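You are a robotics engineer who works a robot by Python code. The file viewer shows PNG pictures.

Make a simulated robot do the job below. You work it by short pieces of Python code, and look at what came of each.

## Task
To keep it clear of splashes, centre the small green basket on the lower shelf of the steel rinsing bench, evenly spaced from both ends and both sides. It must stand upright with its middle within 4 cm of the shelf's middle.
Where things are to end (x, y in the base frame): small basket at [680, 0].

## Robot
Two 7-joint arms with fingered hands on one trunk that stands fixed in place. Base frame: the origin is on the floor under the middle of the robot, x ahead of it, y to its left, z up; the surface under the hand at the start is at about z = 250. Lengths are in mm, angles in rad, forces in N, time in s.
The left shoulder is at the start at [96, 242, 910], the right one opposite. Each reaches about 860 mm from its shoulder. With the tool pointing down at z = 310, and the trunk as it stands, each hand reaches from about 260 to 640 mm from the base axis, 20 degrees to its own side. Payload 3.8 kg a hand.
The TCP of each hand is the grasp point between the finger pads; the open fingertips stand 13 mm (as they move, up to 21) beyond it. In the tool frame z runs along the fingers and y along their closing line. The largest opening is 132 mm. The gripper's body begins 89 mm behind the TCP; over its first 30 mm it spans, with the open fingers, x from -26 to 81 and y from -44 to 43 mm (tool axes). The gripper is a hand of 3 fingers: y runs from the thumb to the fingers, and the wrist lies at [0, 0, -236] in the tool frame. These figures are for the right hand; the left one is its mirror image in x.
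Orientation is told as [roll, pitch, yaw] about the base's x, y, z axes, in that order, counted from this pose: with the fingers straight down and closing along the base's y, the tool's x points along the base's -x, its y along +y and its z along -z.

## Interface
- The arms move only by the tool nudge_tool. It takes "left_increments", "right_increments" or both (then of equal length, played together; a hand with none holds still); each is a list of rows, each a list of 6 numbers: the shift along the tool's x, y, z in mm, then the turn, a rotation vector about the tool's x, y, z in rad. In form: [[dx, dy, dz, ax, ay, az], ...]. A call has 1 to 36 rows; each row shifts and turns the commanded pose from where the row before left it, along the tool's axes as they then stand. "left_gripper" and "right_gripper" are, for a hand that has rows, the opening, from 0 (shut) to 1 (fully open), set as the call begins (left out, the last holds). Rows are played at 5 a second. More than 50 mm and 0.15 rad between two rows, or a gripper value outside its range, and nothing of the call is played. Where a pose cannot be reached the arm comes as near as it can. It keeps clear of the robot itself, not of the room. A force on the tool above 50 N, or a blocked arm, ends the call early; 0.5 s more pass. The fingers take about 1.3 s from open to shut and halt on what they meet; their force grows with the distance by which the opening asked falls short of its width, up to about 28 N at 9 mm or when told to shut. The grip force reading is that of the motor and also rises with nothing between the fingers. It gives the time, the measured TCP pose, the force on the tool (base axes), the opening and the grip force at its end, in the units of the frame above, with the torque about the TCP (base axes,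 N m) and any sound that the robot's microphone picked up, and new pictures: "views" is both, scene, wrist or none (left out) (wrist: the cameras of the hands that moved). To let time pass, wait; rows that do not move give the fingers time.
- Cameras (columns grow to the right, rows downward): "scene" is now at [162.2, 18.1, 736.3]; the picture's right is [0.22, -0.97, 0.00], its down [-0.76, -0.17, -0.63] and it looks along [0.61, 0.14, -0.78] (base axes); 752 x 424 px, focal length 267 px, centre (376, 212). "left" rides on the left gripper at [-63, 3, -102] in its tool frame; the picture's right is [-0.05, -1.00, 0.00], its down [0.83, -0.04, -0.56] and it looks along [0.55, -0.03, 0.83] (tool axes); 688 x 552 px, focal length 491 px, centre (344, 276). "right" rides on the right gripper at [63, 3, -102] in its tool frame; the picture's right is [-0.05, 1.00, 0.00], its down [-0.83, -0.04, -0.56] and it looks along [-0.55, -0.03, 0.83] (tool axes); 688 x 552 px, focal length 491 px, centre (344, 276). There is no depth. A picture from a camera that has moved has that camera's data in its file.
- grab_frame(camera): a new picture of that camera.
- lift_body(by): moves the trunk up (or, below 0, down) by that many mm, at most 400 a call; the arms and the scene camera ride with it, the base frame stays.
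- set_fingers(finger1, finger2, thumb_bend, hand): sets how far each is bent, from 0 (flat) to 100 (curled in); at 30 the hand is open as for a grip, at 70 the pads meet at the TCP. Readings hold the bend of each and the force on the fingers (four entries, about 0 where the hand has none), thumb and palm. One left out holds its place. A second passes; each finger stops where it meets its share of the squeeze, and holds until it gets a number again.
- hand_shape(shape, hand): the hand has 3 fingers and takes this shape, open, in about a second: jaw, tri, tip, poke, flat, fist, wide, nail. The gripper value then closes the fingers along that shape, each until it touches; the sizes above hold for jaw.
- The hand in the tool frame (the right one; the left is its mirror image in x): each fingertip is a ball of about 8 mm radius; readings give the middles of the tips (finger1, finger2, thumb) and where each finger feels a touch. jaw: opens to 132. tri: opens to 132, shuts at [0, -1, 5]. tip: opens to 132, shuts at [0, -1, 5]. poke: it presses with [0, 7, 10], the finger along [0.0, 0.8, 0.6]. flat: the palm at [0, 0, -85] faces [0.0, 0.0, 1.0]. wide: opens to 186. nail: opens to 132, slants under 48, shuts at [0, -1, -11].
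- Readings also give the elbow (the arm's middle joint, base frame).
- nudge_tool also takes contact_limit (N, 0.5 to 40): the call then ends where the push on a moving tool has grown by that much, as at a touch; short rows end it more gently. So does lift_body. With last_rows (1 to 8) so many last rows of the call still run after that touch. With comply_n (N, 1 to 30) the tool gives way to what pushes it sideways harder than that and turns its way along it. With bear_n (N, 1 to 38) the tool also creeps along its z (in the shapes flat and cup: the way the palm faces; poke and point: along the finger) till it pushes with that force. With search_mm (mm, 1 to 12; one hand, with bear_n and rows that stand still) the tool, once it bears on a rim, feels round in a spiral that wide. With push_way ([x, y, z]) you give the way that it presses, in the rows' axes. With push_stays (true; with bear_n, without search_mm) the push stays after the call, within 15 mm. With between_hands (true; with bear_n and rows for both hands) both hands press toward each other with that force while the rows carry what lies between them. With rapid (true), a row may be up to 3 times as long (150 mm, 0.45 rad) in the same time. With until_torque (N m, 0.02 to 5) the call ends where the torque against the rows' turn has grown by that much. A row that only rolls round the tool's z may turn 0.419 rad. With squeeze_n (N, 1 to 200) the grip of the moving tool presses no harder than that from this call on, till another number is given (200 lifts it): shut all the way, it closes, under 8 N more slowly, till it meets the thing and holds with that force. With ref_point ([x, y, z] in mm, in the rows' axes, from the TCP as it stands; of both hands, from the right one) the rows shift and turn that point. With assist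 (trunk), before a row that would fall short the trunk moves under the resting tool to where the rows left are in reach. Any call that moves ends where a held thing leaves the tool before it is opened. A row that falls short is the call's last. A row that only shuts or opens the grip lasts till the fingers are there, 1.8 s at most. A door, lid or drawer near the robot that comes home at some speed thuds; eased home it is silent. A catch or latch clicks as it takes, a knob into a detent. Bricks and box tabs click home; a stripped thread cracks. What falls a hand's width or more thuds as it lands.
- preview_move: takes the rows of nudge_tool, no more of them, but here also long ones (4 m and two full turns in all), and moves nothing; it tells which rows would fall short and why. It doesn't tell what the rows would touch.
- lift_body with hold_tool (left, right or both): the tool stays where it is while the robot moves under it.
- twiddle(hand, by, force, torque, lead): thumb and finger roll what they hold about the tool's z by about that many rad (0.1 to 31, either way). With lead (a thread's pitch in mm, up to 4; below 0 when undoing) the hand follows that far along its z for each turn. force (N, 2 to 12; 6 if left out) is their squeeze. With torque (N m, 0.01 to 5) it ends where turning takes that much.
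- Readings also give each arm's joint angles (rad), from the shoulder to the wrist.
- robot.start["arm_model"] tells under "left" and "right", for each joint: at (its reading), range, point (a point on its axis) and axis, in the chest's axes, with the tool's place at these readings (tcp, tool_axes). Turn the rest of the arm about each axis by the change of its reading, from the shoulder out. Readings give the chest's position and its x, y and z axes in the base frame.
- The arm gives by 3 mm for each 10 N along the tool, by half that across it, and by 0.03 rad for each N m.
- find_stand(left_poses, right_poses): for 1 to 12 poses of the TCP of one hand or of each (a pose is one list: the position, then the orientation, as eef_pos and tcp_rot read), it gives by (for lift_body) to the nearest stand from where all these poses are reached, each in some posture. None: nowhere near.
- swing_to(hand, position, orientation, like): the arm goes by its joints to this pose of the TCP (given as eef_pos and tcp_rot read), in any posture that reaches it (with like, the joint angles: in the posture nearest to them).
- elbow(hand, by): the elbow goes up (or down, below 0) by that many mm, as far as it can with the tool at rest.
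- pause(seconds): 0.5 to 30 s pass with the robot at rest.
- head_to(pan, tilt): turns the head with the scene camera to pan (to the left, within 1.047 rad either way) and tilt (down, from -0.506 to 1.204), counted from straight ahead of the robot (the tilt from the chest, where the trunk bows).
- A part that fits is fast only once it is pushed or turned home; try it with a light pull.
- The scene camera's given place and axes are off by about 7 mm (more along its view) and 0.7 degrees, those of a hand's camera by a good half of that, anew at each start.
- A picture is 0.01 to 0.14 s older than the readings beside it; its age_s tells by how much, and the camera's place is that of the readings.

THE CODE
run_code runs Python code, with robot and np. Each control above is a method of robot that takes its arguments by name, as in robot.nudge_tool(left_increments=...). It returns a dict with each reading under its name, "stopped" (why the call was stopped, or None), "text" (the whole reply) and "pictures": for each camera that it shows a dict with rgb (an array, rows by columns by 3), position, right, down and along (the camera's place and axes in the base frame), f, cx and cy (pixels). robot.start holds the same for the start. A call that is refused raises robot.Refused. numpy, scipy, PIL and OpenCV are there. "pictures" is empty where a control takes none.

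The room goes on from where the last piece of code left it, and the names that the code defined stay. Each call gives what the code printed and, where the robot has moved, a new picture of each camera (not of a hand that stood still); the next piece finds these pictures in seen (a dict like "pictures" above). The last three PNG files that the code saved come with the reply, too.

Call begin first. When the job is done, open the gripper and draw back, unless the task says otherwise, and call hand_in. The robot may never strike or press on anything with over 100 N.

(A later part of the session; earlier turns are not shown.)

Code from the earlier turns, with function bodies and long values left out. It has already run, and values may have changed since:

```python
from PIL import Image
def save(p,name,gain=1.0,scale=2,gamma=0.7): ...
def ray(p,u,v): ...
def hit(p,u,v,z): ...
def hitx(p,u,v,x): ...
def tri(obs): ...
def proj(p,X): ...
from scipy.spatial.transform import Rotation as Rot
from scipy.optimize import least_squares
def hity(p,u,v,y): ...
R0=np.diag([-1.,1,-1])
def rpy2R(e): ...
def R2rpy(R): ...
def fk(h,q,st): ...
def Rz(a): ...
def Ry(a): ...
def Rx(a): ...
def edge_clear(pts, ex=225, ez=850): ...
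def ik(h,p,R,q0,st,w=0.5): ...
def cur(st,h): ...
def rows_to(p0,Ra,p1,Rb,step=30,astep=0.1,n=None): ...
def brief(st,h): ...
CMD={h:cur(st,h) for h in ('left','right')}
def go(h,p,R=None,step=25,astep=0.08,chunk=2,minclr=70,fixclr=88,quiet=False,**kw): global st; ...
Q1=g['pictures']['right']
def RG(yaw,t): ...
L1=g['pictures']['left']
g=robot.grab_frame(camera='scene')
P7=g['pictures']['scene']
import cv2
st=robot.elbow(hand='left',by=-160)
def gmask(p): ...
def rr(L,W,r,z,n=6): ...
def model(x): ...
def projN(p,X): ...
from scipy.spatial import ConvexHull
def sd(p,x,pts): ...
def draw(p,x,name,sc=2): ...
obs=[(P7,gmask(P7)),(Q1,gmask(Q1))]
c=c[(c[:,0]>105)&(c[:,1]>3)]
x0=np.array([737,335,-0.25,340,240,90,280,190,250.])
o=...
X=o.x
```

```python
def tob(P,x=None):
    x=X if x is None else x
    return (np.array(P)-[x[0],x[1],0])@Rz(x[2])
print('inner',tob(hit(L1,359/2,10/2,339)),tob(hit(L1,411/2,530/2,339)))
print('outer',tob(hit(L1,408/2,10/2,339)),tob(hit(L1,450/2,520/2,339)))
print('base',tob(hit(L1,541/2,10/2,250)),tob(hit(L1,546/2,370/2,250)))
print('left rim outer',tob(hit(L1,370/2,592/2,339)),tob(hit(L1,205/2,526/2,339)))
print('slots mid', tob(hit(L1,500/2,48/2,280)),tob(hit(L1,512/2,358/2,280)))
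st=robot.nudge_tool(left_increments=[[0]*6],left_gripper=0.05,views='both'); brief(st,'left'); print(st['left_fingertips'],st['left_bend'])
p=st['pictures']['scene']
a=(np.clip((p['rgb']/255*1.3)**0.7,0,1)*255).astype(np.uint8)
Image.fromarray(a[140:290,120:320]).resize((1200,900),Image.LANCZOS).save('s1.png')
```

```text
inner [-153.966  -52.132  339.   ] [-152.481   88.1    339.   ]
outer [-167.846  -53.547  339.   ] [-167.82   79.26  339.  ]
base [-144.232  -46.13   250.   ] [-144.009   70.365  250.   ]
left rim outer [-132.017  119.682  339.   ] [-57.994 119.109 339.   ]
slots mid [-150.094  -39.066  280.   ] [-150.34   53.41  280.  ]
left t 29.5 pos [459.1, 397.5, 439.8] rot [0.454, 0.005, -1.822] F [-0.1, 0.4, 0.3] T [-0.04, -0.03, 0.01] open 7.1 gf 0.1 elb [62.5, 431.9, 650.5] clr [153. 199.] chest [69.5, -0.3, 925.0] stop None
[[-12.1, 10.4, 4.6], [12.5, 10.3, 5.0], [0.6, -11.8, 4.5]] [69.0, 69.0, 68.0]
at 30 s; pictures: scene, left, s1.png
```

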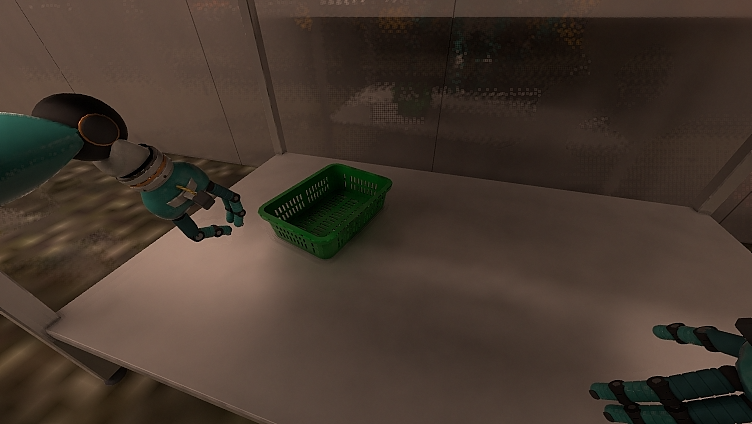

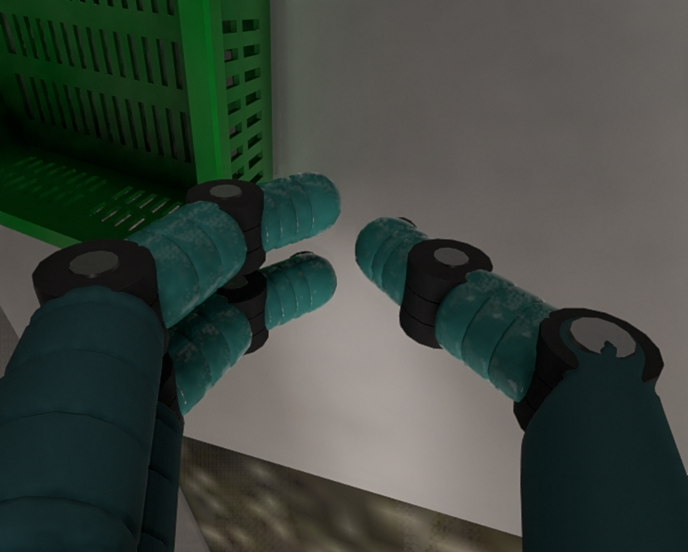

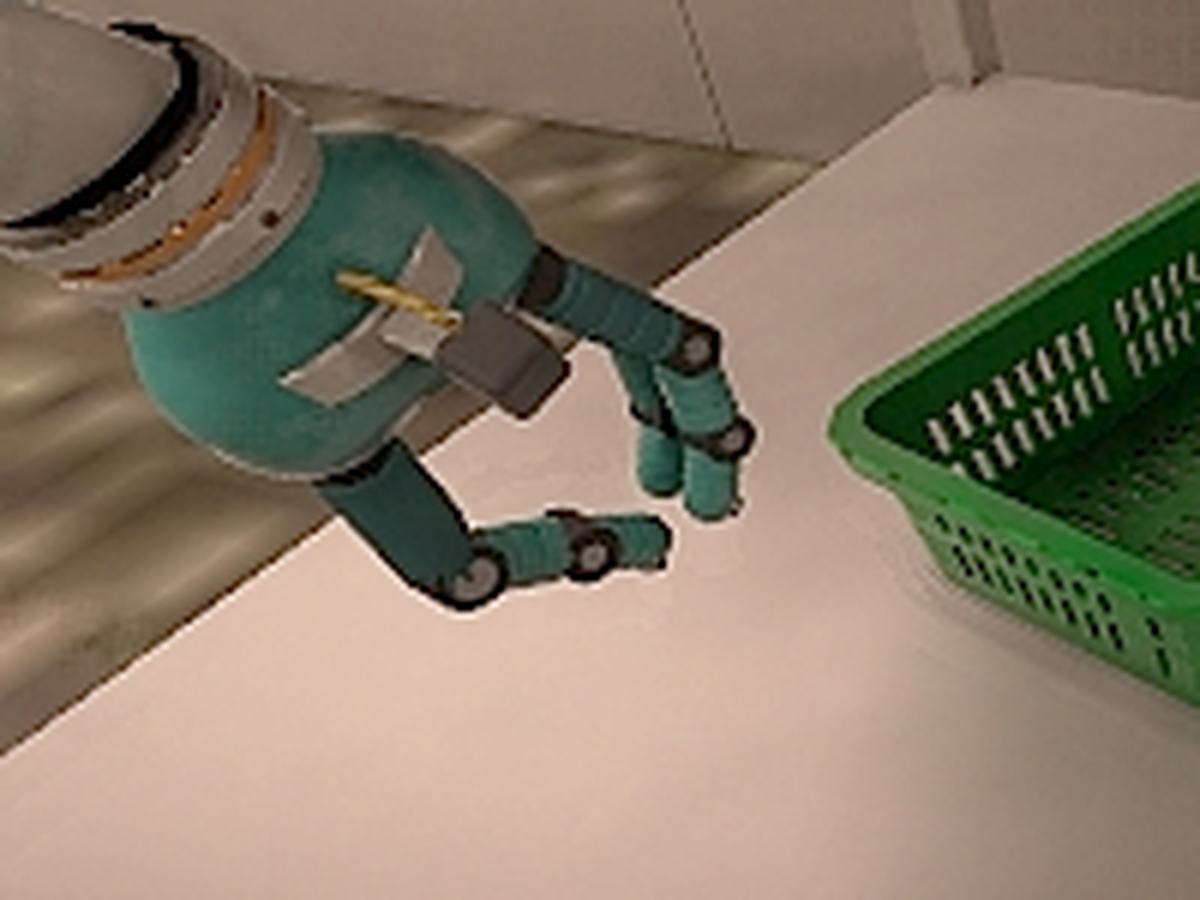

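```python
p=st['pictures']['left']; pp,RR=cur(st,'left')
def intool(u,v,x):
    o,d=ray(p,u,v);o=RR.T@(o-pp);d=RR.T@d
    return o+d*(x-o[0])/d[0]
print('f1 tip',intool(312,203,-12),'dip',intool(226,190,-22),'pip',intool(93,263,-24))
print('th tip',intool(385,246,0),'dip',intool(452,258,-10),'pip',intool(603,338,-12))
for t in (0.7,0.8,0.9):
    for P,yaw in (([595,380,308],-0.272),([528,0,325],0)):
        q,e=ik('left',np.array(P),RG(yaw,t),np.array(st['left_joint angles']),st)
        pts=fk('left',q,st)[2]
        print(t,P,'err %.1f'%e,q,pts[3].round(),pts[5].round(),edge_clear(pts))
```

```text
f1 tip [-12.      8.229   3.995] dip [-22.     24.198 -13.152] pip [-24.     36.307 -44.109]
th tip [  0.    -10.38    6.103] dip [-10.    -21.859 -15.127] pip [-12.    -41.186 -41.564]
0.7 [595, 380, 308] err 0.0 [ 0.776  0.482  0.165  0.985  0.93  -0.614 -0.778] [187. 362. 621.] [448. 421. 489.] [111.105 231.988]
0.7 [528, 0, 325] err 0.0 [ 0.752 -0.162 -0.278  1.204 -0.688 -0.789  0.797] [136. 153. 599.] [376.  -0. 506.] [127.101 265.872]
0.8 [595, 380, 308] err 0.0 [ 0.761  0.434  0.254  0.953  1.096 -0.561 -1.027] [179. 351. 615.] [432. 426. 473.] [114.271 239.492]
0.8 [528, 0, 325] err 0.0 [ 0.727 -0.139 -0.33   1.178 -0.839 -0.709  0.972] [130. 160. 597.] [358.  -0. 490.] [129.37  270.658]
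0.9 [595, 380, 308] err 0.0 [ 0.777  0.353  0.431  0.896  1.252 -0.584 -1.358] [179. 331. 608.] [417. 430. 455.] [114.416 246.145]
0.9 [528, 0, 325] err 0.0 [ 0.745 -0.054 -0.485  1.133 -0.973 -0.715  1.261] [138. 181. 593.] [343.  -0. 472.] [126.204 271.45 ]
at 30 s; pictures: none, as the robot has not moved
```

```python
def fromb(P,x=None):
    x=X if x is None else x
    return Rz(x[2])@np.array(P,float)+[x[0],x[1],0]
G=fromb([-153.5,0,309]); Rg=RG(X[2],0.65); print(G)
st=robot.nudge_tool(left_increments=[[0]*6],left_gripper=0.52)
pre=fromb([-153.5-25,0,309+80])
ok=go('left',pre,Rg,fixclr=100)
print(st['left_joint angles'],st['left_fingertips'])
```

```text
[593.316 378.408 309.   ]
left t 31.4 pos [503.4, 392.6, 420.6] rot [0.533, -0.004, -1.832] F [0.6, -0.3, -0.1] T [0.01, 0.03, -0.03] open 68.0 gf 0.0 elb [88.7, 421.5, 638.5] clr [143. 217.] chest [69.4, -0.3, 925.0] stop None
left t 32.2 pos [546.8, 387.0, 399.8] rot [0.614, 0.002, -1.841] F [1.0, 0.4, -0.2] T [0.02, 0.01, -0.01] open 68.1 gf 0.1 elb [121.2, 407.5, 630.9] clr [133. 231.] chest [69.4, -0.3, 925.0] stop None
left t 32.7 pos [568.4, 383.5, 388.8] rot [0.647, 0.0, -1.841] F [-0.3, 0.2, 0.2] T [0.04, 0.0, 0.01] open 68.1 gf 0.1 elb [136.6, 401.4, 629.2] clr [128. 233.] chest [69.4, -0.3, 925.0] stop None
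[0.609, 0.576, 0.15, 1.447, 0.749, -0.866, -0.386] [[-11.2, 42.2, 4.6], [12.0, 42.3, 4.9], [0.1, -43.1, 4.1]]
at 33 s; pictures: scene, left
```

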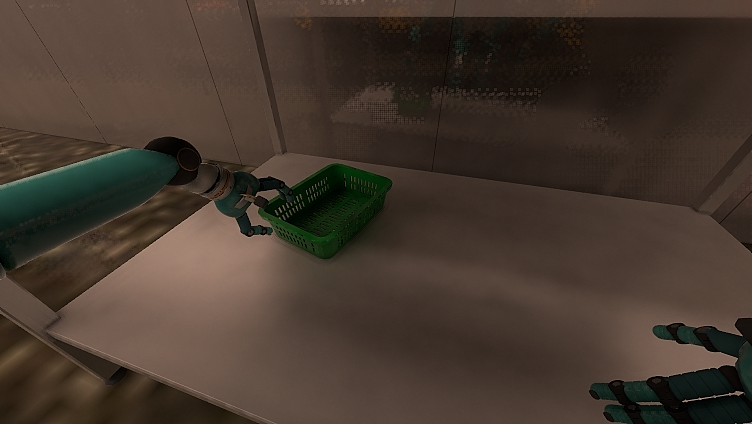

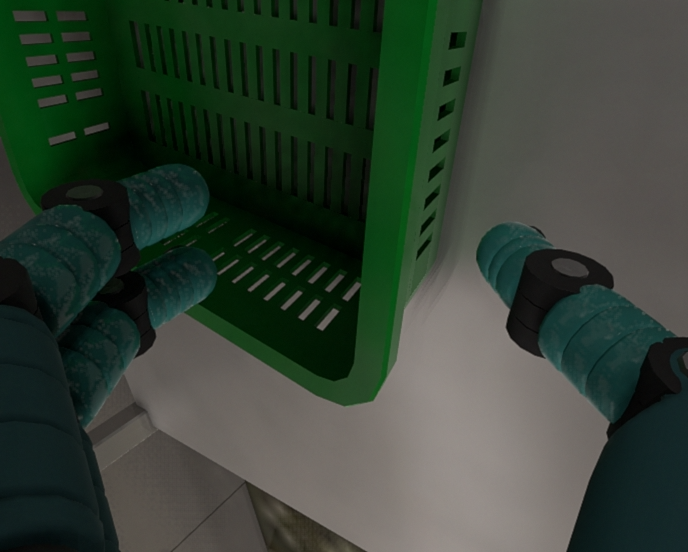

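```python
L2=seen['left']
print('inner',tob(hit(L2,384,5,339)),tob(hit(L2,354,360,339)))
print('left outer',tob(hit(L2,325,400,339)),tob(hit(L2,200,322,339)))
print('tri corner',tob(tri([(L1,417/2,598/2),(L2,372,403)])),tob(tri([(L1,370/2,592/2),(L2,345,406)])))
ok=go('left',G,Rg,step=10,chunk=4,fixclr=95,contact_limit=4)
print(st['left_finger forces'])
```

```text
inner [-152.465  -53.345  339.   ] [-152.847   81.394  339.   ]
left outer [-138.226  116.787  339.   ] [-45.805 117.335 339.   ]
tri corner [-162.885  101.635  344.515] [-159.383   91.618  360.019]
left t 34.6 pos [578.9, 379.1, 350.9] rot [0.647, 0.0, -1.841] F [0.6, 0.0, 0.2] T [-0.02, 0.01, 0.03] open 68.1 gf 0.1 elb [159.2, 386.5, 627.9] clr [121. 235.] chest [69.5, -0.3, 925.0] stop None
left t 36.5 pos [589.4, 378.3, 316.9] rot [0.647, 0.002, -1.843] F [0.4, 0.0, 0.0] T [0.02, -0.03, -0.01] open 68.1 gf 0.0 elb [180.0, 376.7, 625.6] clr [113. 229.] chest [69.5, -0.3, 925.0] stop None
left t 37.4 pos [592.6, 377.6, 307.7] rot [0.647, 0.002, -1.843] F [0.7, 0.4, -0.5] T [0.01, 0.01, 0.0] open 68.1 gf 0.1 elb [189.1, 372.7, 626.0] clr [110. 227.] chest [69.5, -0.3, 925.0] stop None
[0.1, 0.0, 0.0, 0.1, 0.1, 0.0]
at 37 s; pictures: scene, left
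```

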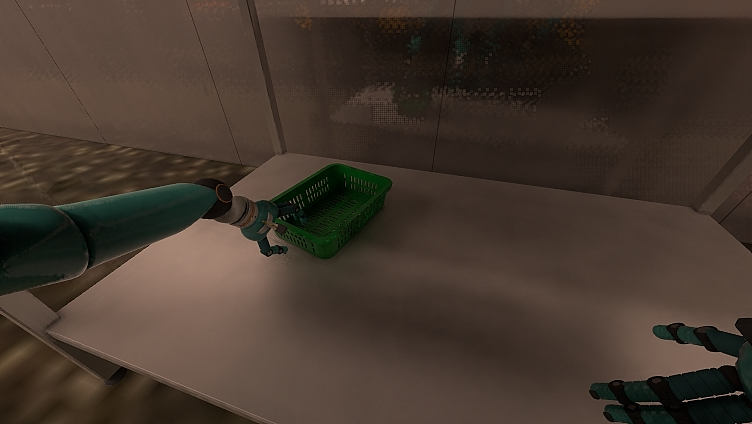

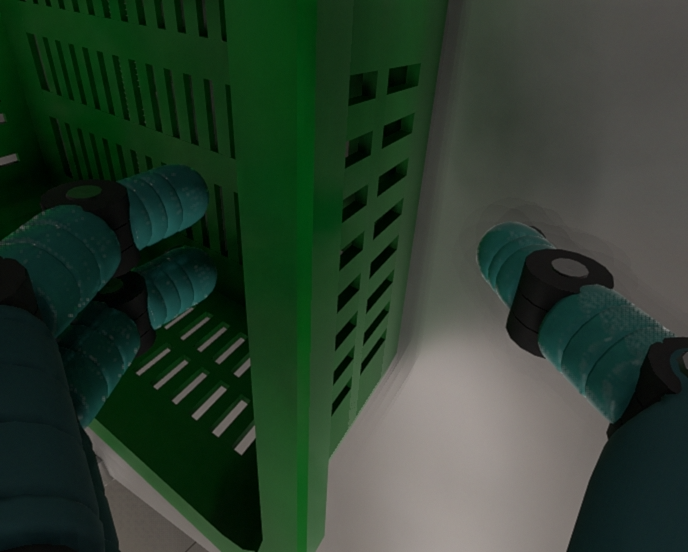

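```python
Z=[[0]*6]
st=robot.nudge_tool(left_increments=Z,left_gripper=0.25,squeeze_n=22); brief(st,'left'); print(st['left_finger forces'])
st=robot.nudge_tool(left_increments=Z*4,left_gripper=0.0,views='both'); print(st['text'])
Q2=robot.grab_frame(camera='right')['pictures']['right']; draw(Q2,X,'s1.png')
```

```text
left t 38.9 pos [592.4, 377.7, 307.6] rot [0.647, 0.002, -1.841] F [0.1, 1.0, 0.5] T [0.02, 0.01, -0.01] open 31.9 gf 0.0 elb [189.1, 372.7, 626.0] clr [110. 227.] chest [69.5, -0.3, 925.0] stop None
[0.1, 0.0, 0.0, 0.1, 0.0, 0.0]
time: 41.0
left_eef_pos: [592.9, 377.5, 306.2]
left_tcp_rot: [0.641, 0.0, -1.84]
left_force: [-0.4, -0.7, -0.8]
left_mean force: [0.07, 0.14, 0.0]
left_ft_torque: [0.04, 0.12, -0.01]
left_opening: 3.0
left_grasp_force: 21.6
left_shape: jaw
left_bend: [69.0, 69.0, 72.0]
left_finger forces: [9.2, 9.1, 0.0, 0.1, 19.1, 0.0]
left_fingertips: [[-11.6, 10.2, 5.2], [11.7, 10.4, 4.9], [-0.2, -6.0, 2.9]]
left_touch: [[-11.9, 5.5, 1.4], [10.5, 5.4, 2.5], [0.0, -2.0, 5.9]]
left_joint angles: [0.78, 0.522, 0.077, 1.007, 0.867, -0.635, -0.627]
left_elbow: [189.1, 372.7, 626.0]
right_eef_pos: [400.9, -232.4, 421.5]
right_tcp_rot: [0.0, -0.546, 0.85]
right_force: [0.9, 0.7, -0.2]
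right_mean force: [-0.01, -0.05, -0.09]
right_ft_torque: [0.02, 0.0, -0.03]
right_opening: 132.0
right_grasp_force: 0.0
right_shape: jaw
right_bend: [30.0, 30.0, 30.0]
right_finger forces: [0.0, 0.0, 0.0, 0.0, 0.0, 0.0]
right_fingertips: [[11.5, 74.6, 5.4], [-12.5, 73.3, 4.6], [-0.6, -74.7, 3.7]]
right_joint angles: [0.454, 1.119, -0.518, 2.047, 0.75, -0.702, -1.588]
right_elbow: [122.5, -517.5, 740.0]
left joints allow a turn about the tool's z of: [6.283, -5.061]
trunk travel left (down, up): [-219.0, 262.0]
chest position: [69.6, -0.2, 925.0]
chest axes: [[0.798, 0.0, -0.6026], [0.0, 1.0, -0.0001], [0.6026, 0.0001, 0.798]]
head pan, tilt: [0.302, 0.651]
at 41 s; pictures: scene, left, s1.png
```

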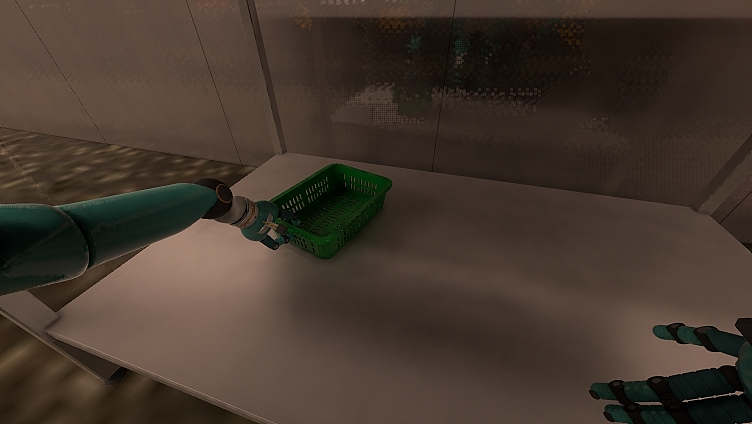

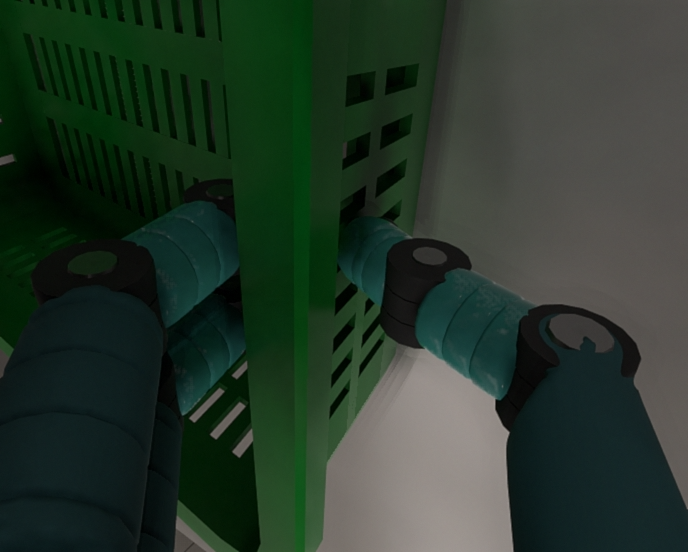

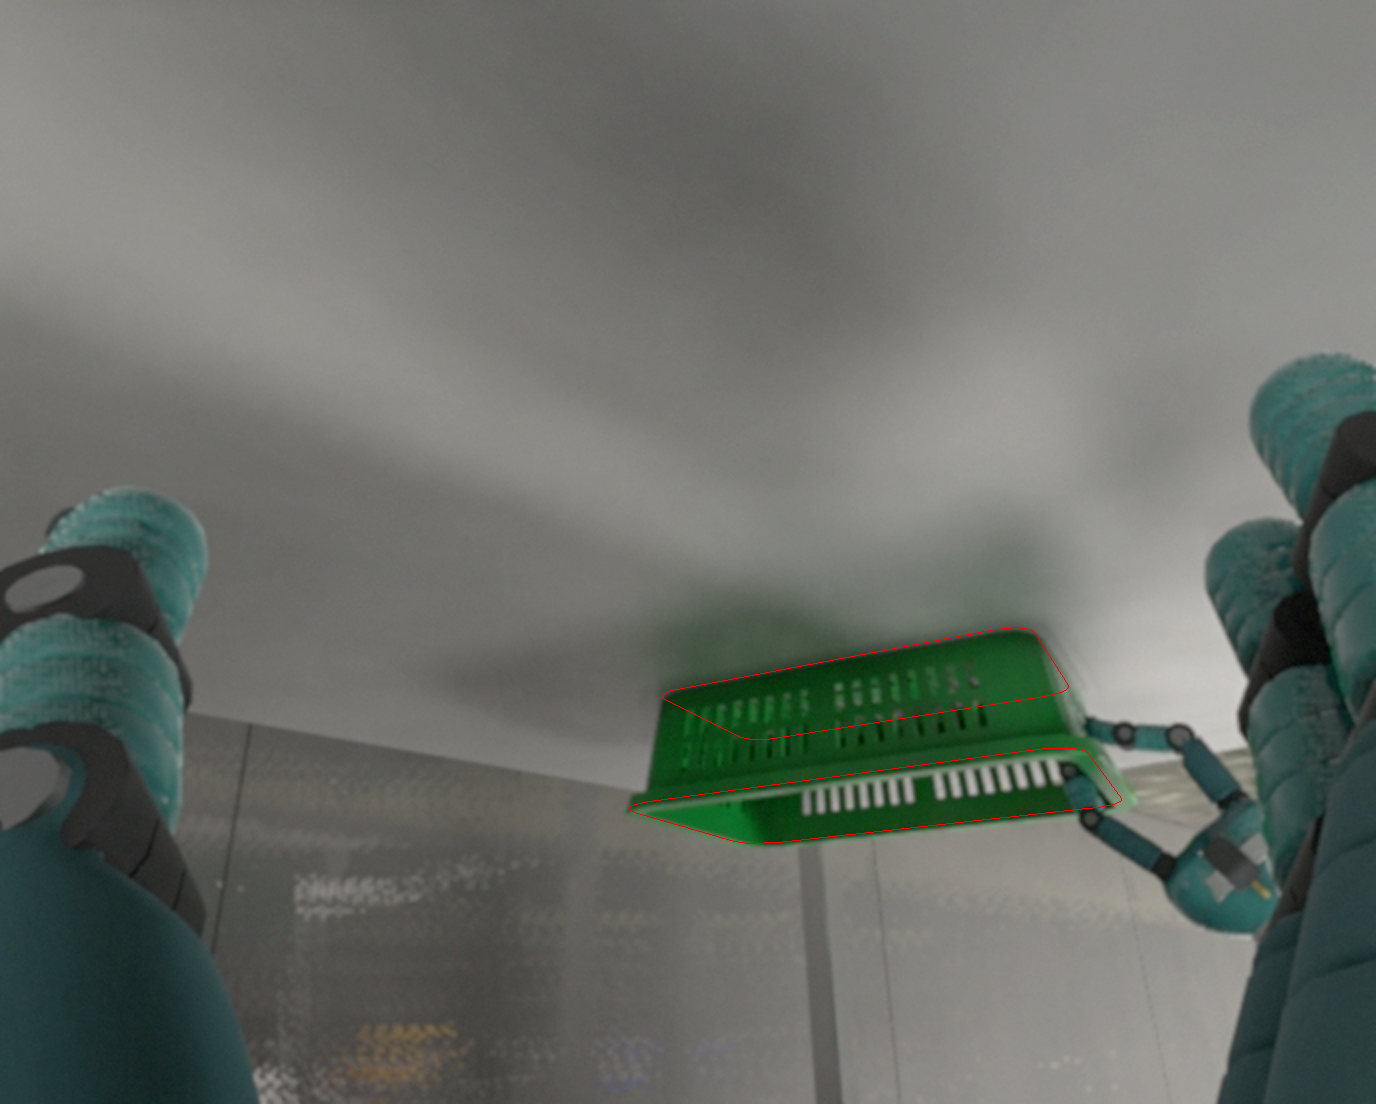

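```python
ok=go('left',G+[0,0,30],Rg,step=5,chunk=6,fixclr=90)
st=robot.pause(seconds=0.6)
print({k:v for k,v in st.items() if k.startswith('left')})
Q3=robot.grab_frame(camera='right')['pictures']['right']; draw(Q3,X,'s1.png')
```

```text
left t 42.7 pos [594.3, 376.3, 338.4] rot [0.649, -0.001, -1.849] F [0.1, -0.1, -2.4] T [0.05, 0.22, 0.01] open 2.7 gf 22.8 elb [177.4, 378.0, 631.5] clr [113. 227.] chest [69.7, -0.2, 925.0] stop None
{'left_eef_pos': [594.2, 376.5, 338.3], 'left_tcp_rot': [0.649, -0.001, -1.849], 'left_force': [-0.2, -0.1, -2.3], 'left_mean force': [0.08, -0.12, -2.27], 'left_ft_torque': [0.06, 0.24, 0.01], 'left_opening': 2.7, 'left_grasp_force': 21.9, 'left_shape': 'jaw', 'left_bend': [68.0, 68.0, 72.0], 'left_finger forces': [11.1, 10.6, 0.0, 0.0, 21.7, 0.0], 'left_fingertips': [[-11.8, 11.2, 4.9], [11.4, 11.1, 4.8], [-0.2, -6.0, 2.9]], 'left_touch': [[-11.3, 7.3, 2.1], [11.3, 6.6, 1.3], [-0.3, -0.8, 5.9]], 'left_joint angles': [0.738, 0.55, 0.089, 1.152, 0.82, -0.719, -0.532], 'left_elbow': [177.4, 378.0, 631.5]}
at 43 s; pictures: scene, left, s1.png
```

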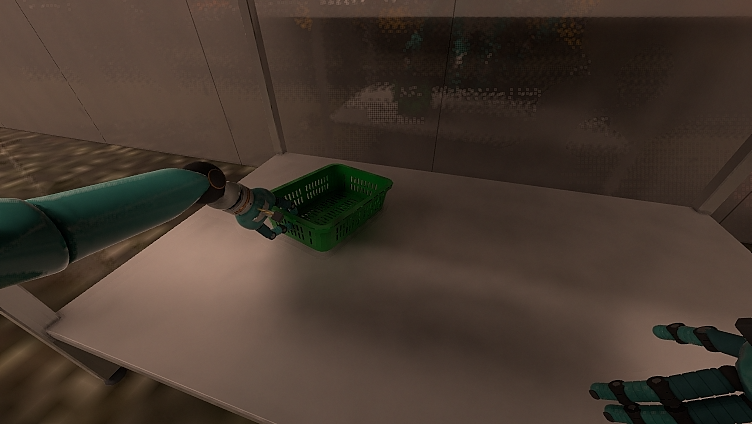

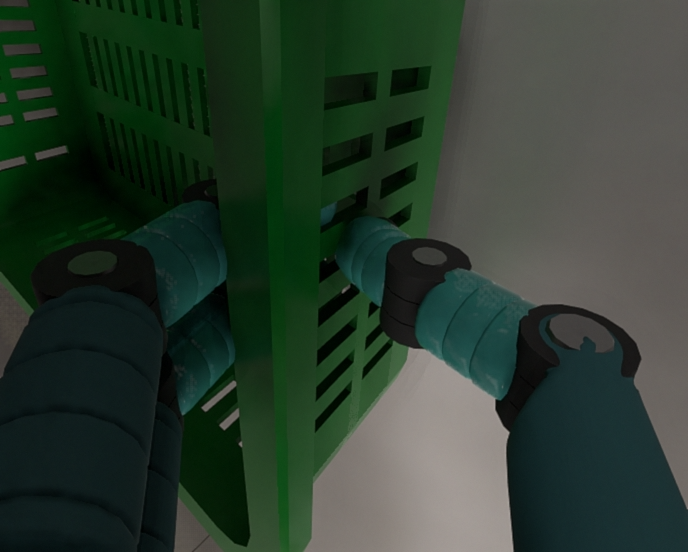

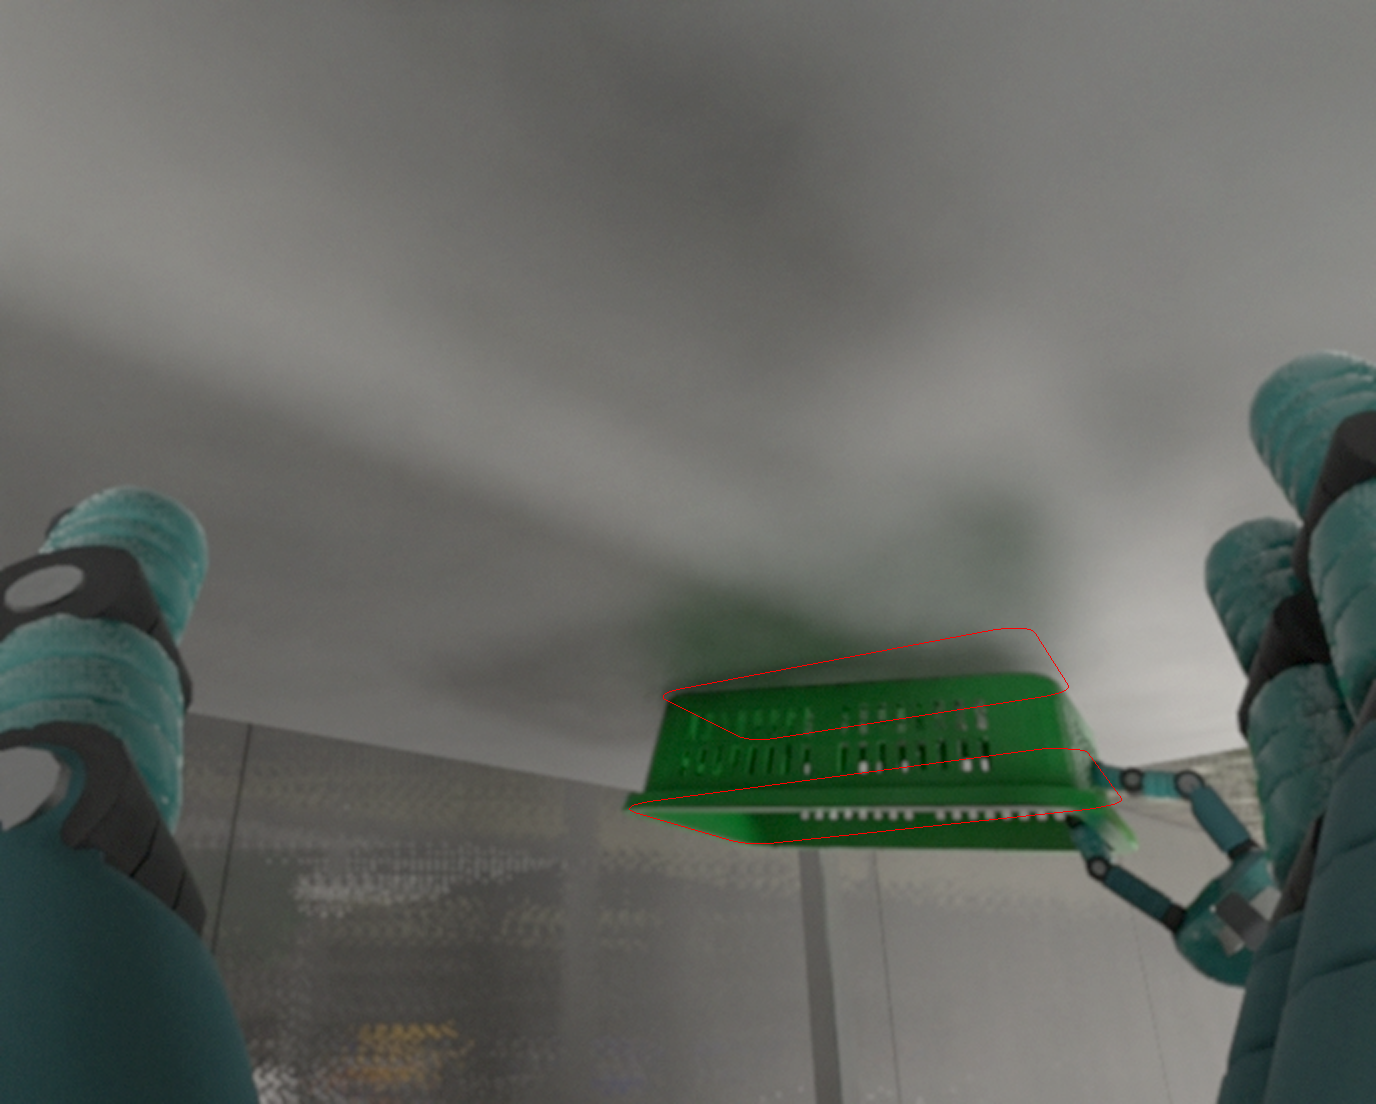

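```python
st=robot.nudge_tool(left_increments=Z*2,left_gripper=0.0,squeeze_n=28); brief(st,'left')
ok=go('left',G+[0,0,30],RG(X[2],0.85),astep=0.025,chunk=4,fixclr=90)
st=robot.pause(seconds=0.6)
print({k:v for k,v in st.items() if k.startswith('left')})
Q3=robot.grab_frame(camera='right')['pictures']['right']; draw(Q3,X,'s1.png')
```

```text
left t 43.9 pos [594.1, 376.5, 338.2] rot [0.649, -0.001, -1.849] F [1.2, 0.1, -2.1] T [0.05, 0.24, 0.0] open 2.7 gf 28.3 elb [180.6, 381.8, 631.1] clr [113. 227.] chest [69.7, -0.2, 925.0] stop None
left t 45.7 pos [593.3, 376.7, 338.5] rot [0.74, -0.001, -1.845] F [-0.4, 0.0, -3.6] T [0.13, 0.45, -0.01] open 2.6 gf 27.8 elb [165.8, 378.4, 623.4] clr [117. 234.] chest [70.2, -0.4, 927.0] stop None
left t 46.8 pos [595.1, 377.5, 338.6] rot [0.828, 0.005, -1.844] F [0.8, 0.6, -3.3] T [0.08, 0.44, -0.02] open 2.6 gf 28.4 elb [157.3, 377.2, 621.1] clr [120. 237.] chest [70.2, -0.4, 927.0] stop None
left t 47.4 pos [594.1, 378.0, 338.5] rot [0.851, -0.002, -1.845] F [0.0, -0.6, -2.8] T [0.08, 0.41, -0.01] open 2.6 gf 28.0 elb [155.5, 376.2, 623.8] clr [121. 239.] chest [70.2, -0.4, 927.0] stop None
{'left_eef_pos': [594.0, 377.9, 338.4], 'left_tcp_rot': [0.851, -0.002, -1.845], 'left_force': [0.5, 0.7, -3.1], 'left_mean force': [-0.09, 0.05, -2.83], 'left_ft_torque': [0.1, 0.43, -0.02], 'left_opening': 2.6, 'left_grasp_force': 27.8, 'left_shape': 'jaw', 'left_bend': [69.0, 69.0, 72.0], 'left_finger forces': [15.3, 14.7, 0.1, 0.1, 30.6, 0.0], 'left_fingertips': [[-11.7, 10.3, 5.0], [11.6, 9.9, 4.5], [-0.2, -6.0, 2.9]], 'left_touch': [[-11.7, 6.1, 1.9], [11.3, 5.7, 2.0], [0.0, -1.7, 6.8]], 'left_joint angles': [0.675, 0.508, 0.129, 1.114, 1.134, -0.504, -0.876], 'left_elbow': [155.5, 376.2, 623.8]}
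at 48 s; pictures: scene, left, s1.png
```

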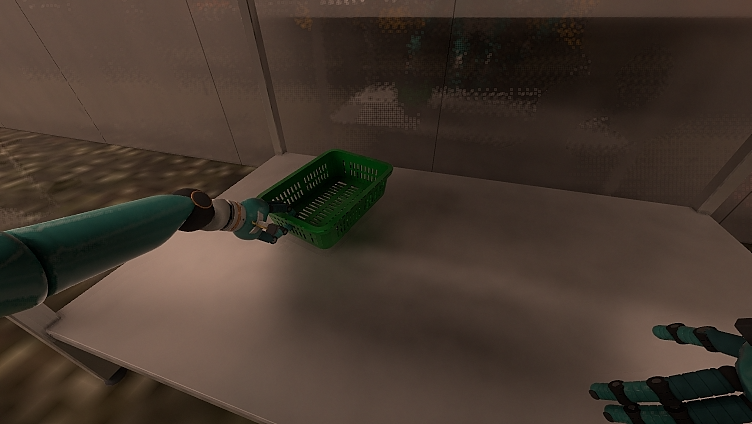

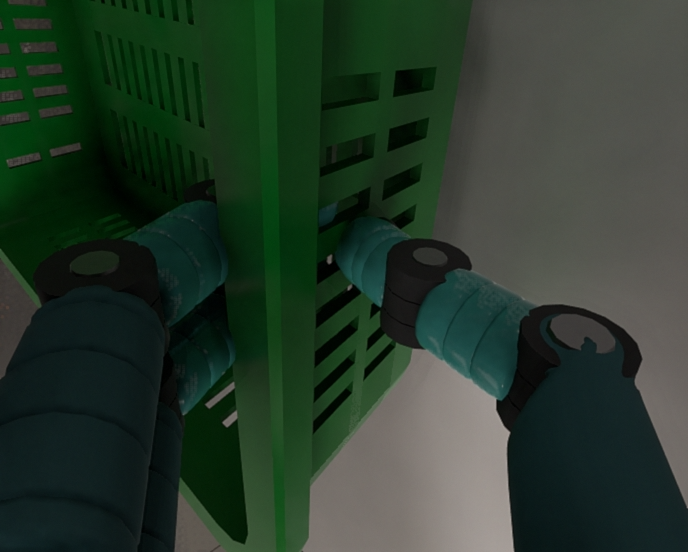

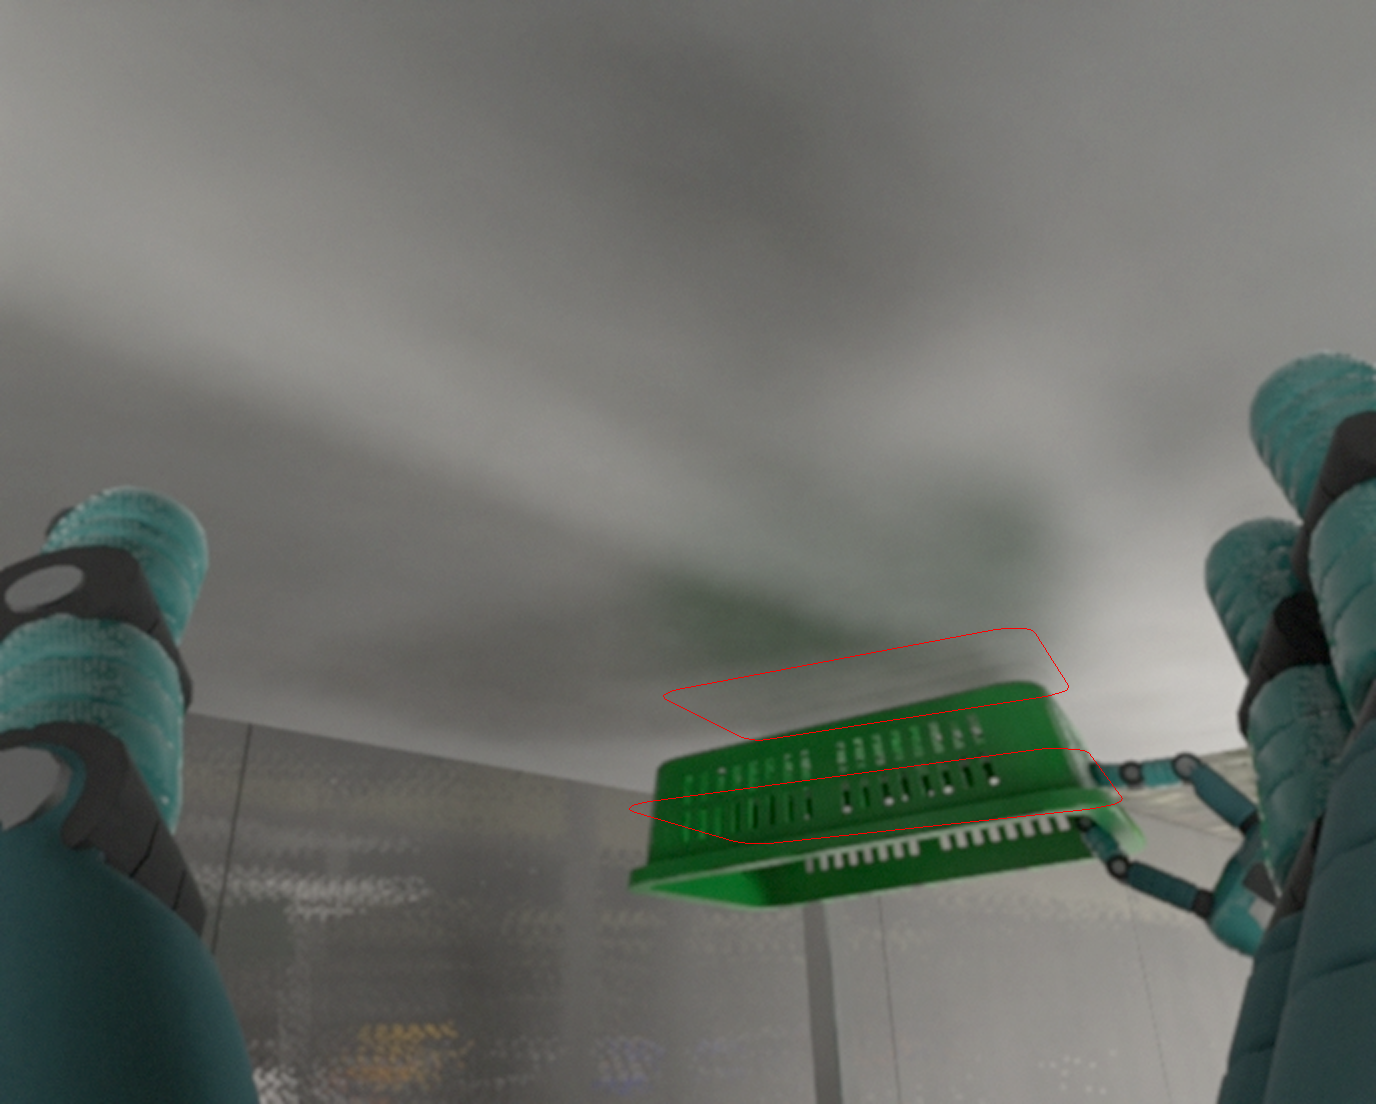

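```python
T=np.array([680-153.5,0,339.])
print(robot.preview_move(left_increments=rows_to(*CMD['left'],T,RG(0,0.82),step=20))['text'])
mid=(CMD['left'][0]+T)/2
ok=go('left',mid,RG(X[2]/2,0.82),step=12,chunk=6,fixclr=90)
print(st['left_joint angles'],st['left_finger forces'])
```

```text
every row is in reach
left fingertips at the last pose, as now bent (base frame): [[536.0, -13.0, 342.0], [536.0, 11.0, 342.0], [524.0, -1.0, 332.0]]
left t 49.7 pos [580.1, 310.4, 338.3] rot [0.837, -0.001, -1.796] F [-0.7, 0.0, -3.4] T [0.1, 0.48, -0.01] open 2.7 gf 28.3 elb [130.2, 325.5, 600.9] clr [131. 268.] chest [70.2, -0.4, 927.0] stop None
left t 51.2 pos [570.9, 243.2, 338.6] rot [0.831, -0.006, -1.751] F [0.4, -0.1, -2.1] T [0.12, 0.45, -0.02] open 2.6 gf 28.0 elb [116.4, 261.9, 585.7] clr [136. 283.] chest [70.3, -0.4, 927.0] stop None
left t 52.6 pos [558.7, 189.5, 340.2] rot [0.819, -0.001, -1.709] F [0.2, -0.1, -2.1] T [0.05, 0.42, 0.01] open 2.6 gf 28.1 elb [100.7, 203.3, 589.4] clr [139. 285.] chest [70.2, -0.4, 927.0] stop None
[0.613, -0.084, 0.244, 1.459, 0.131, -0.578, -0.351] [16.4, 15.6, 0.0, 0.0, 32.4, 0.0]
at 53 s; pictures: scene, left
```

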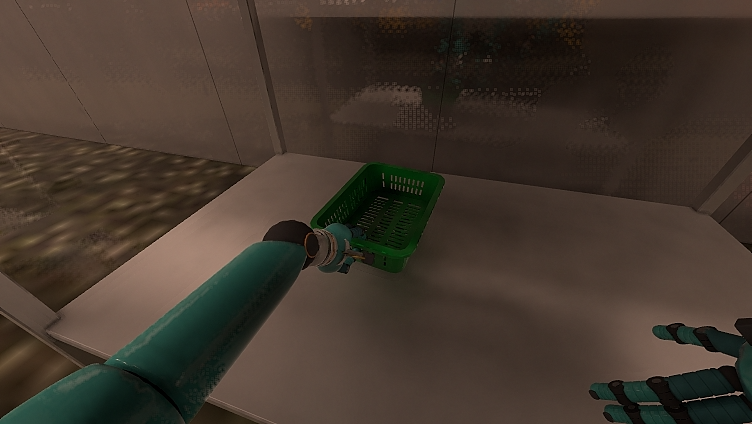

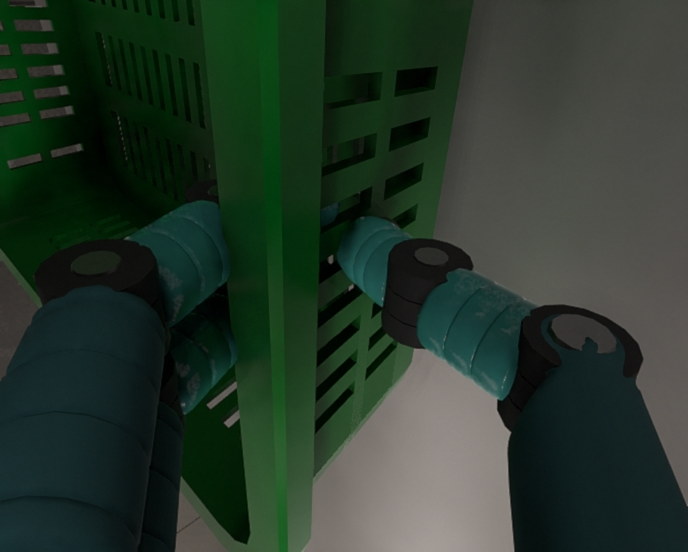

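```python
ok=go('left',T,RG(0,0.80),step=12,chunk=6,fixclr=90)
print(st['left_joint angles'],st['left_finger forces'])
st=robot.head_to(pan=0,tilt=0.65); P8=st['pictures']['scene']
Q4=robot.grab_frame(camera='right')['pictures']['right']
XT=np.array([680,0,0,335,238,88.5,287,185,250+30.])
draw(P8,XT,'s1.png');draw(Q4,XT,'s2.png')
```

```text
left t 55.4 pos [547.9, 122.4, 337.5] rot [0.809, 0.001, -1.662] F [1.2, 0.1, -3.5] T [0.04, 0.46, 0.0] open 2.5 gf 28.4 elb [97.9, 184.9, 594.3] clr [141. 285.] chest [70.1, -0.5, 927.3] stop None
left t 57.6 pos [534.9, 55.0, 339.1] rot [0.807, -0.003, -1.616] F [-0.7, 0.0, -1.9] T [0.0, 0.44, 0.0] open 2.6 gf 28.0 elb [107.3, 185.5, 591.6] clr [137. 282.] chest [70.1, -0.5, 927.3] stop None
left t 59.0 pos [525.0, -2.6, 339.1] rot [0.798, -0.004, -1.572] F [0.8, -0.5, -3.2] T [-0.01, 0.41, 0.01] open 2.6 gf 27.9 elb [114.6, 141.5, 602.2] clr [133. 270.] chest [70.1, -0.6, 927.3] stop None
[0.684, -0.215, -0.241, 1.236, -0.855, -0.681, 0.846] [16.8, 16.9, 0.0, 0.1, 34.1, 0.0]
at 60 s; pictures: scene, left, s1.png, s2.png
```

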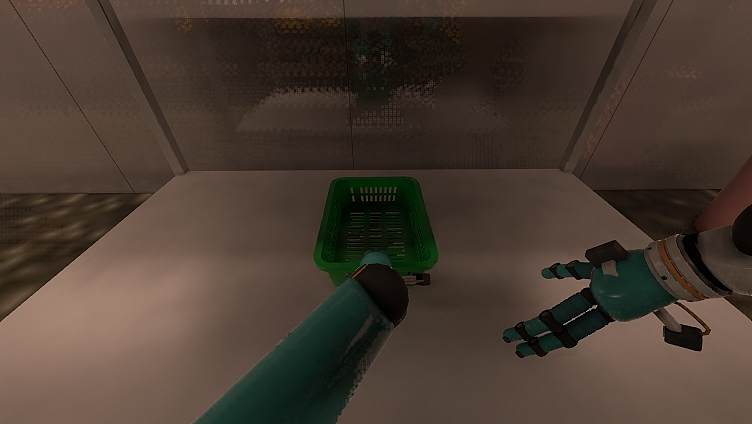

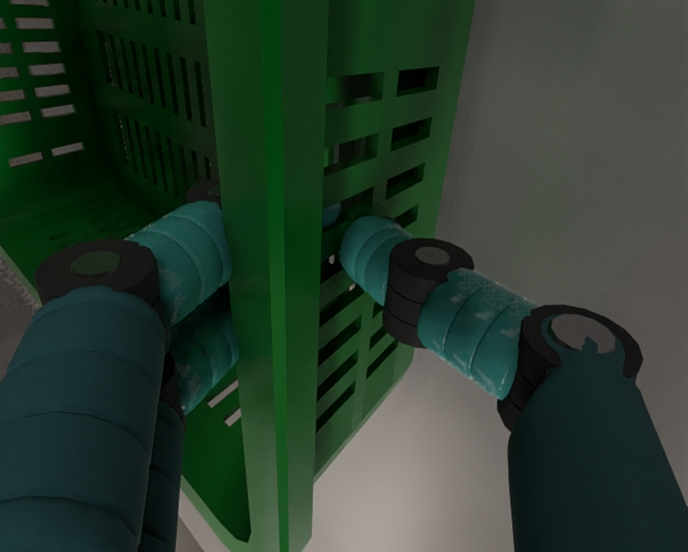

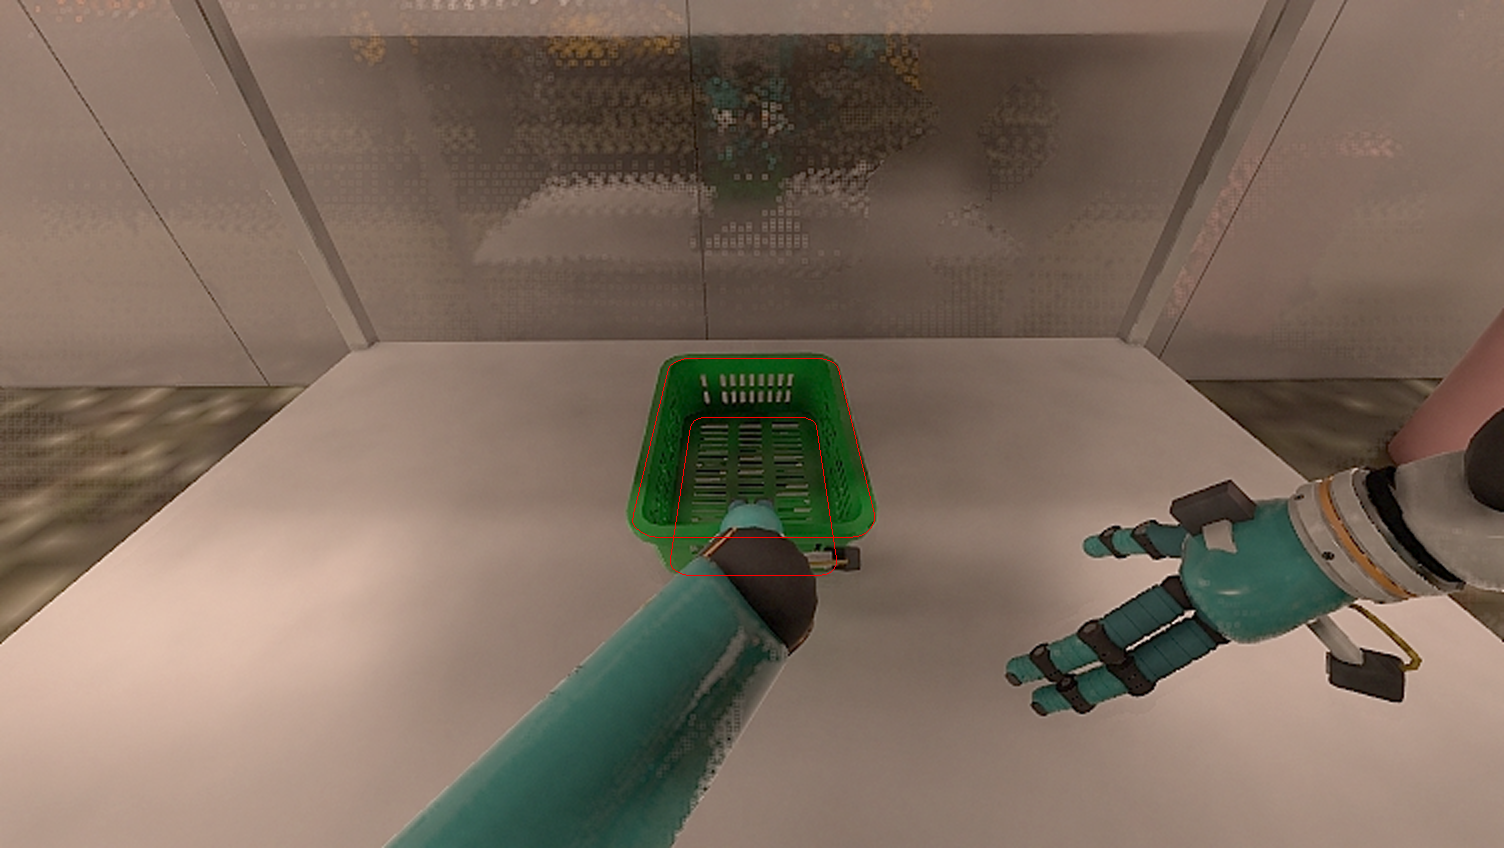

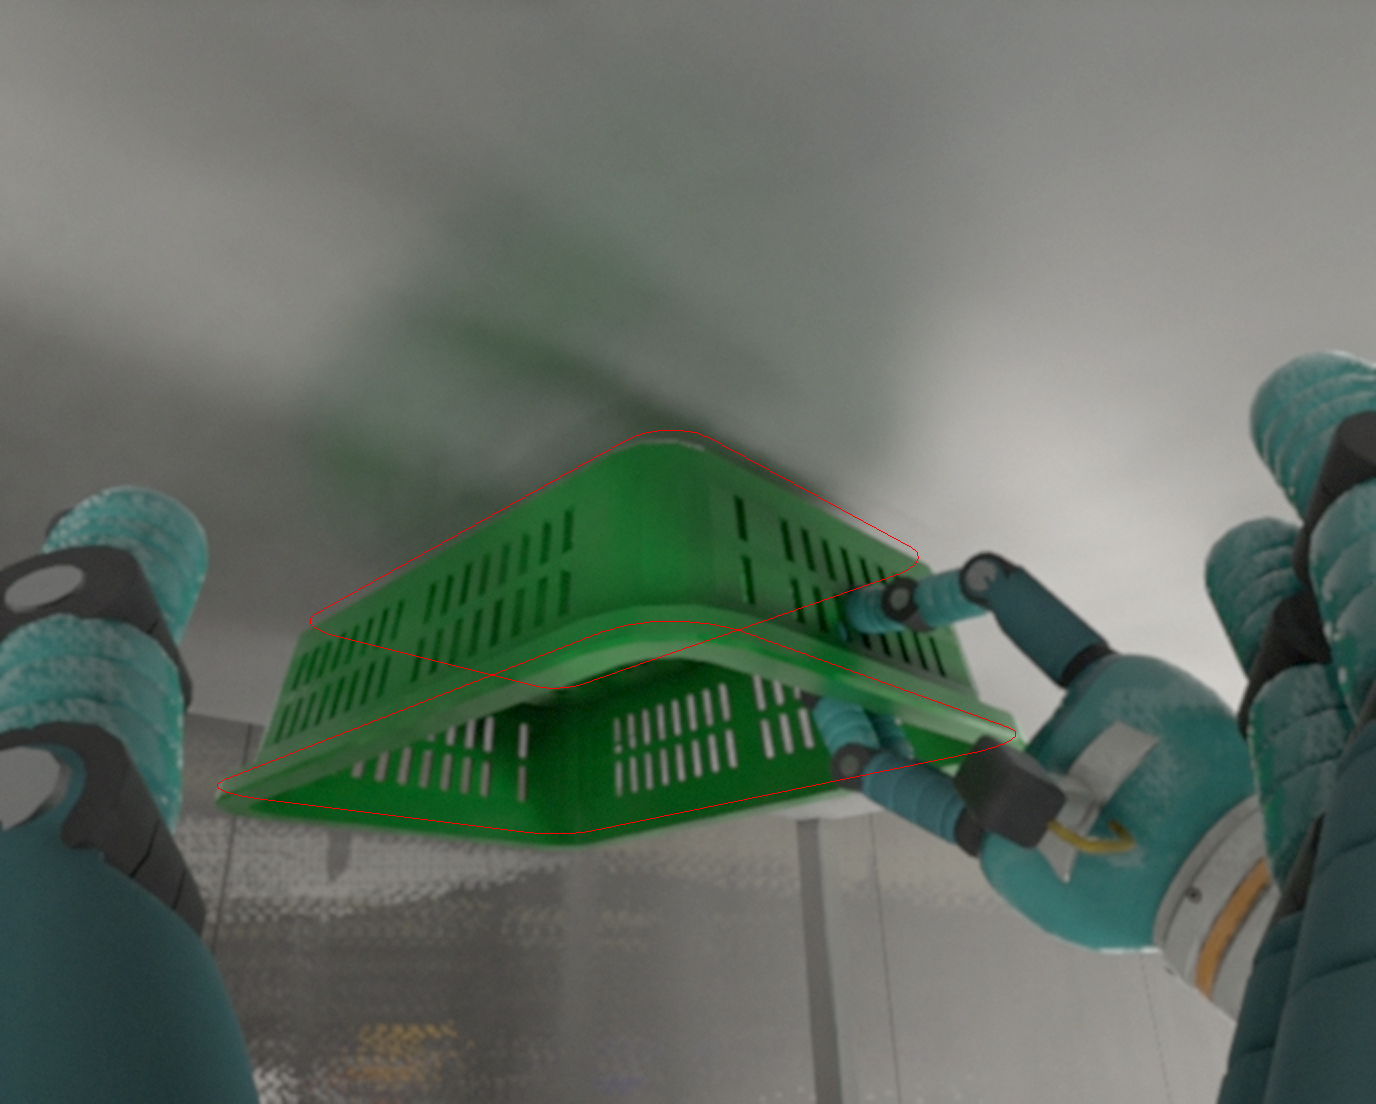

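```python
ok=go('left',[527,0,317],RG(0,0.77),step=5,chunk=6,fixclr=90,contact_limit=5)
for z,t in ((313,0.75),(310,0.72),(308,0.69)):
    if not ok: break
    ok=go('left',[527,0,z],RG(0,t),step=2,astep=0.015,chunk=6,fixclr=90,contact_limit=5)
    st=robot.pause(seconds=0.6); print(st['left_mean force'],st['left_ft_torque'])
    if st['left_mean force'][2]>-0.3: break
Q4=robot.grab_frame(camera='right')['pictures']['right']
XT[-1]=250.5
draw(Q4,XT,'s2.png')
```

```text
left t 61.6 pos [526.4, -1.5, 313.5] rot [0.773, -0.002, -1.573] F [-0.3, -0.3, -3.3] T [0.01, 0.46, -0.02] open 2.5 gf 28.0 elb [133.2, 142.9, 601.4] clr [128. 264.] chest [70.2, -0.5, 927.0] stop None
left t 62.5 pos [526.6, -1.4, 313.0] rot [0.752, -0.002, -1.572] F [0.1, 0.2, -2.0] T [0.02, 0.35, -0.01] open 2.1 gf 28.3 elb [132.7, 142.1, 602.7] clr [128. 264.] chest [70.1, -0.5, 927.0] stop None
[-0.03, 0.07, -2.46] [0.04, 0.3, -0.01]
left t 64.1 pos [524.8, -1.7, 310.0] rot [0.723, -0.001, -1.571] F [0.7, 0.2, -3.0] T [0.05, 0.23, 0.01] open 2.1 gf 28.1 elb [135.1, 143.2, 604.9] clr [127. 262.] chest [70.1, -0.5, 927.0] stop None
[-0.22, 0.1, -2.12] [-0.01, 0.2, 0.03]
left t 65.5 pos [525.9, -3.4, 308.8] rot [0.692, -0.002, -1.571] F [-0.3, -0.5, -1.1] T [0.01, 0.21, -0.01] open 2.6 gf 28.2 elb [136.9, 141.5, 603.2] clr [125. 260.] chest [70.2, -0.5, 927.0] stop None
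[0.31, -0.15, -1.91] [0.01, 0.22, 0.0]
at 66 s; pictures: scene, left, s2.png
```

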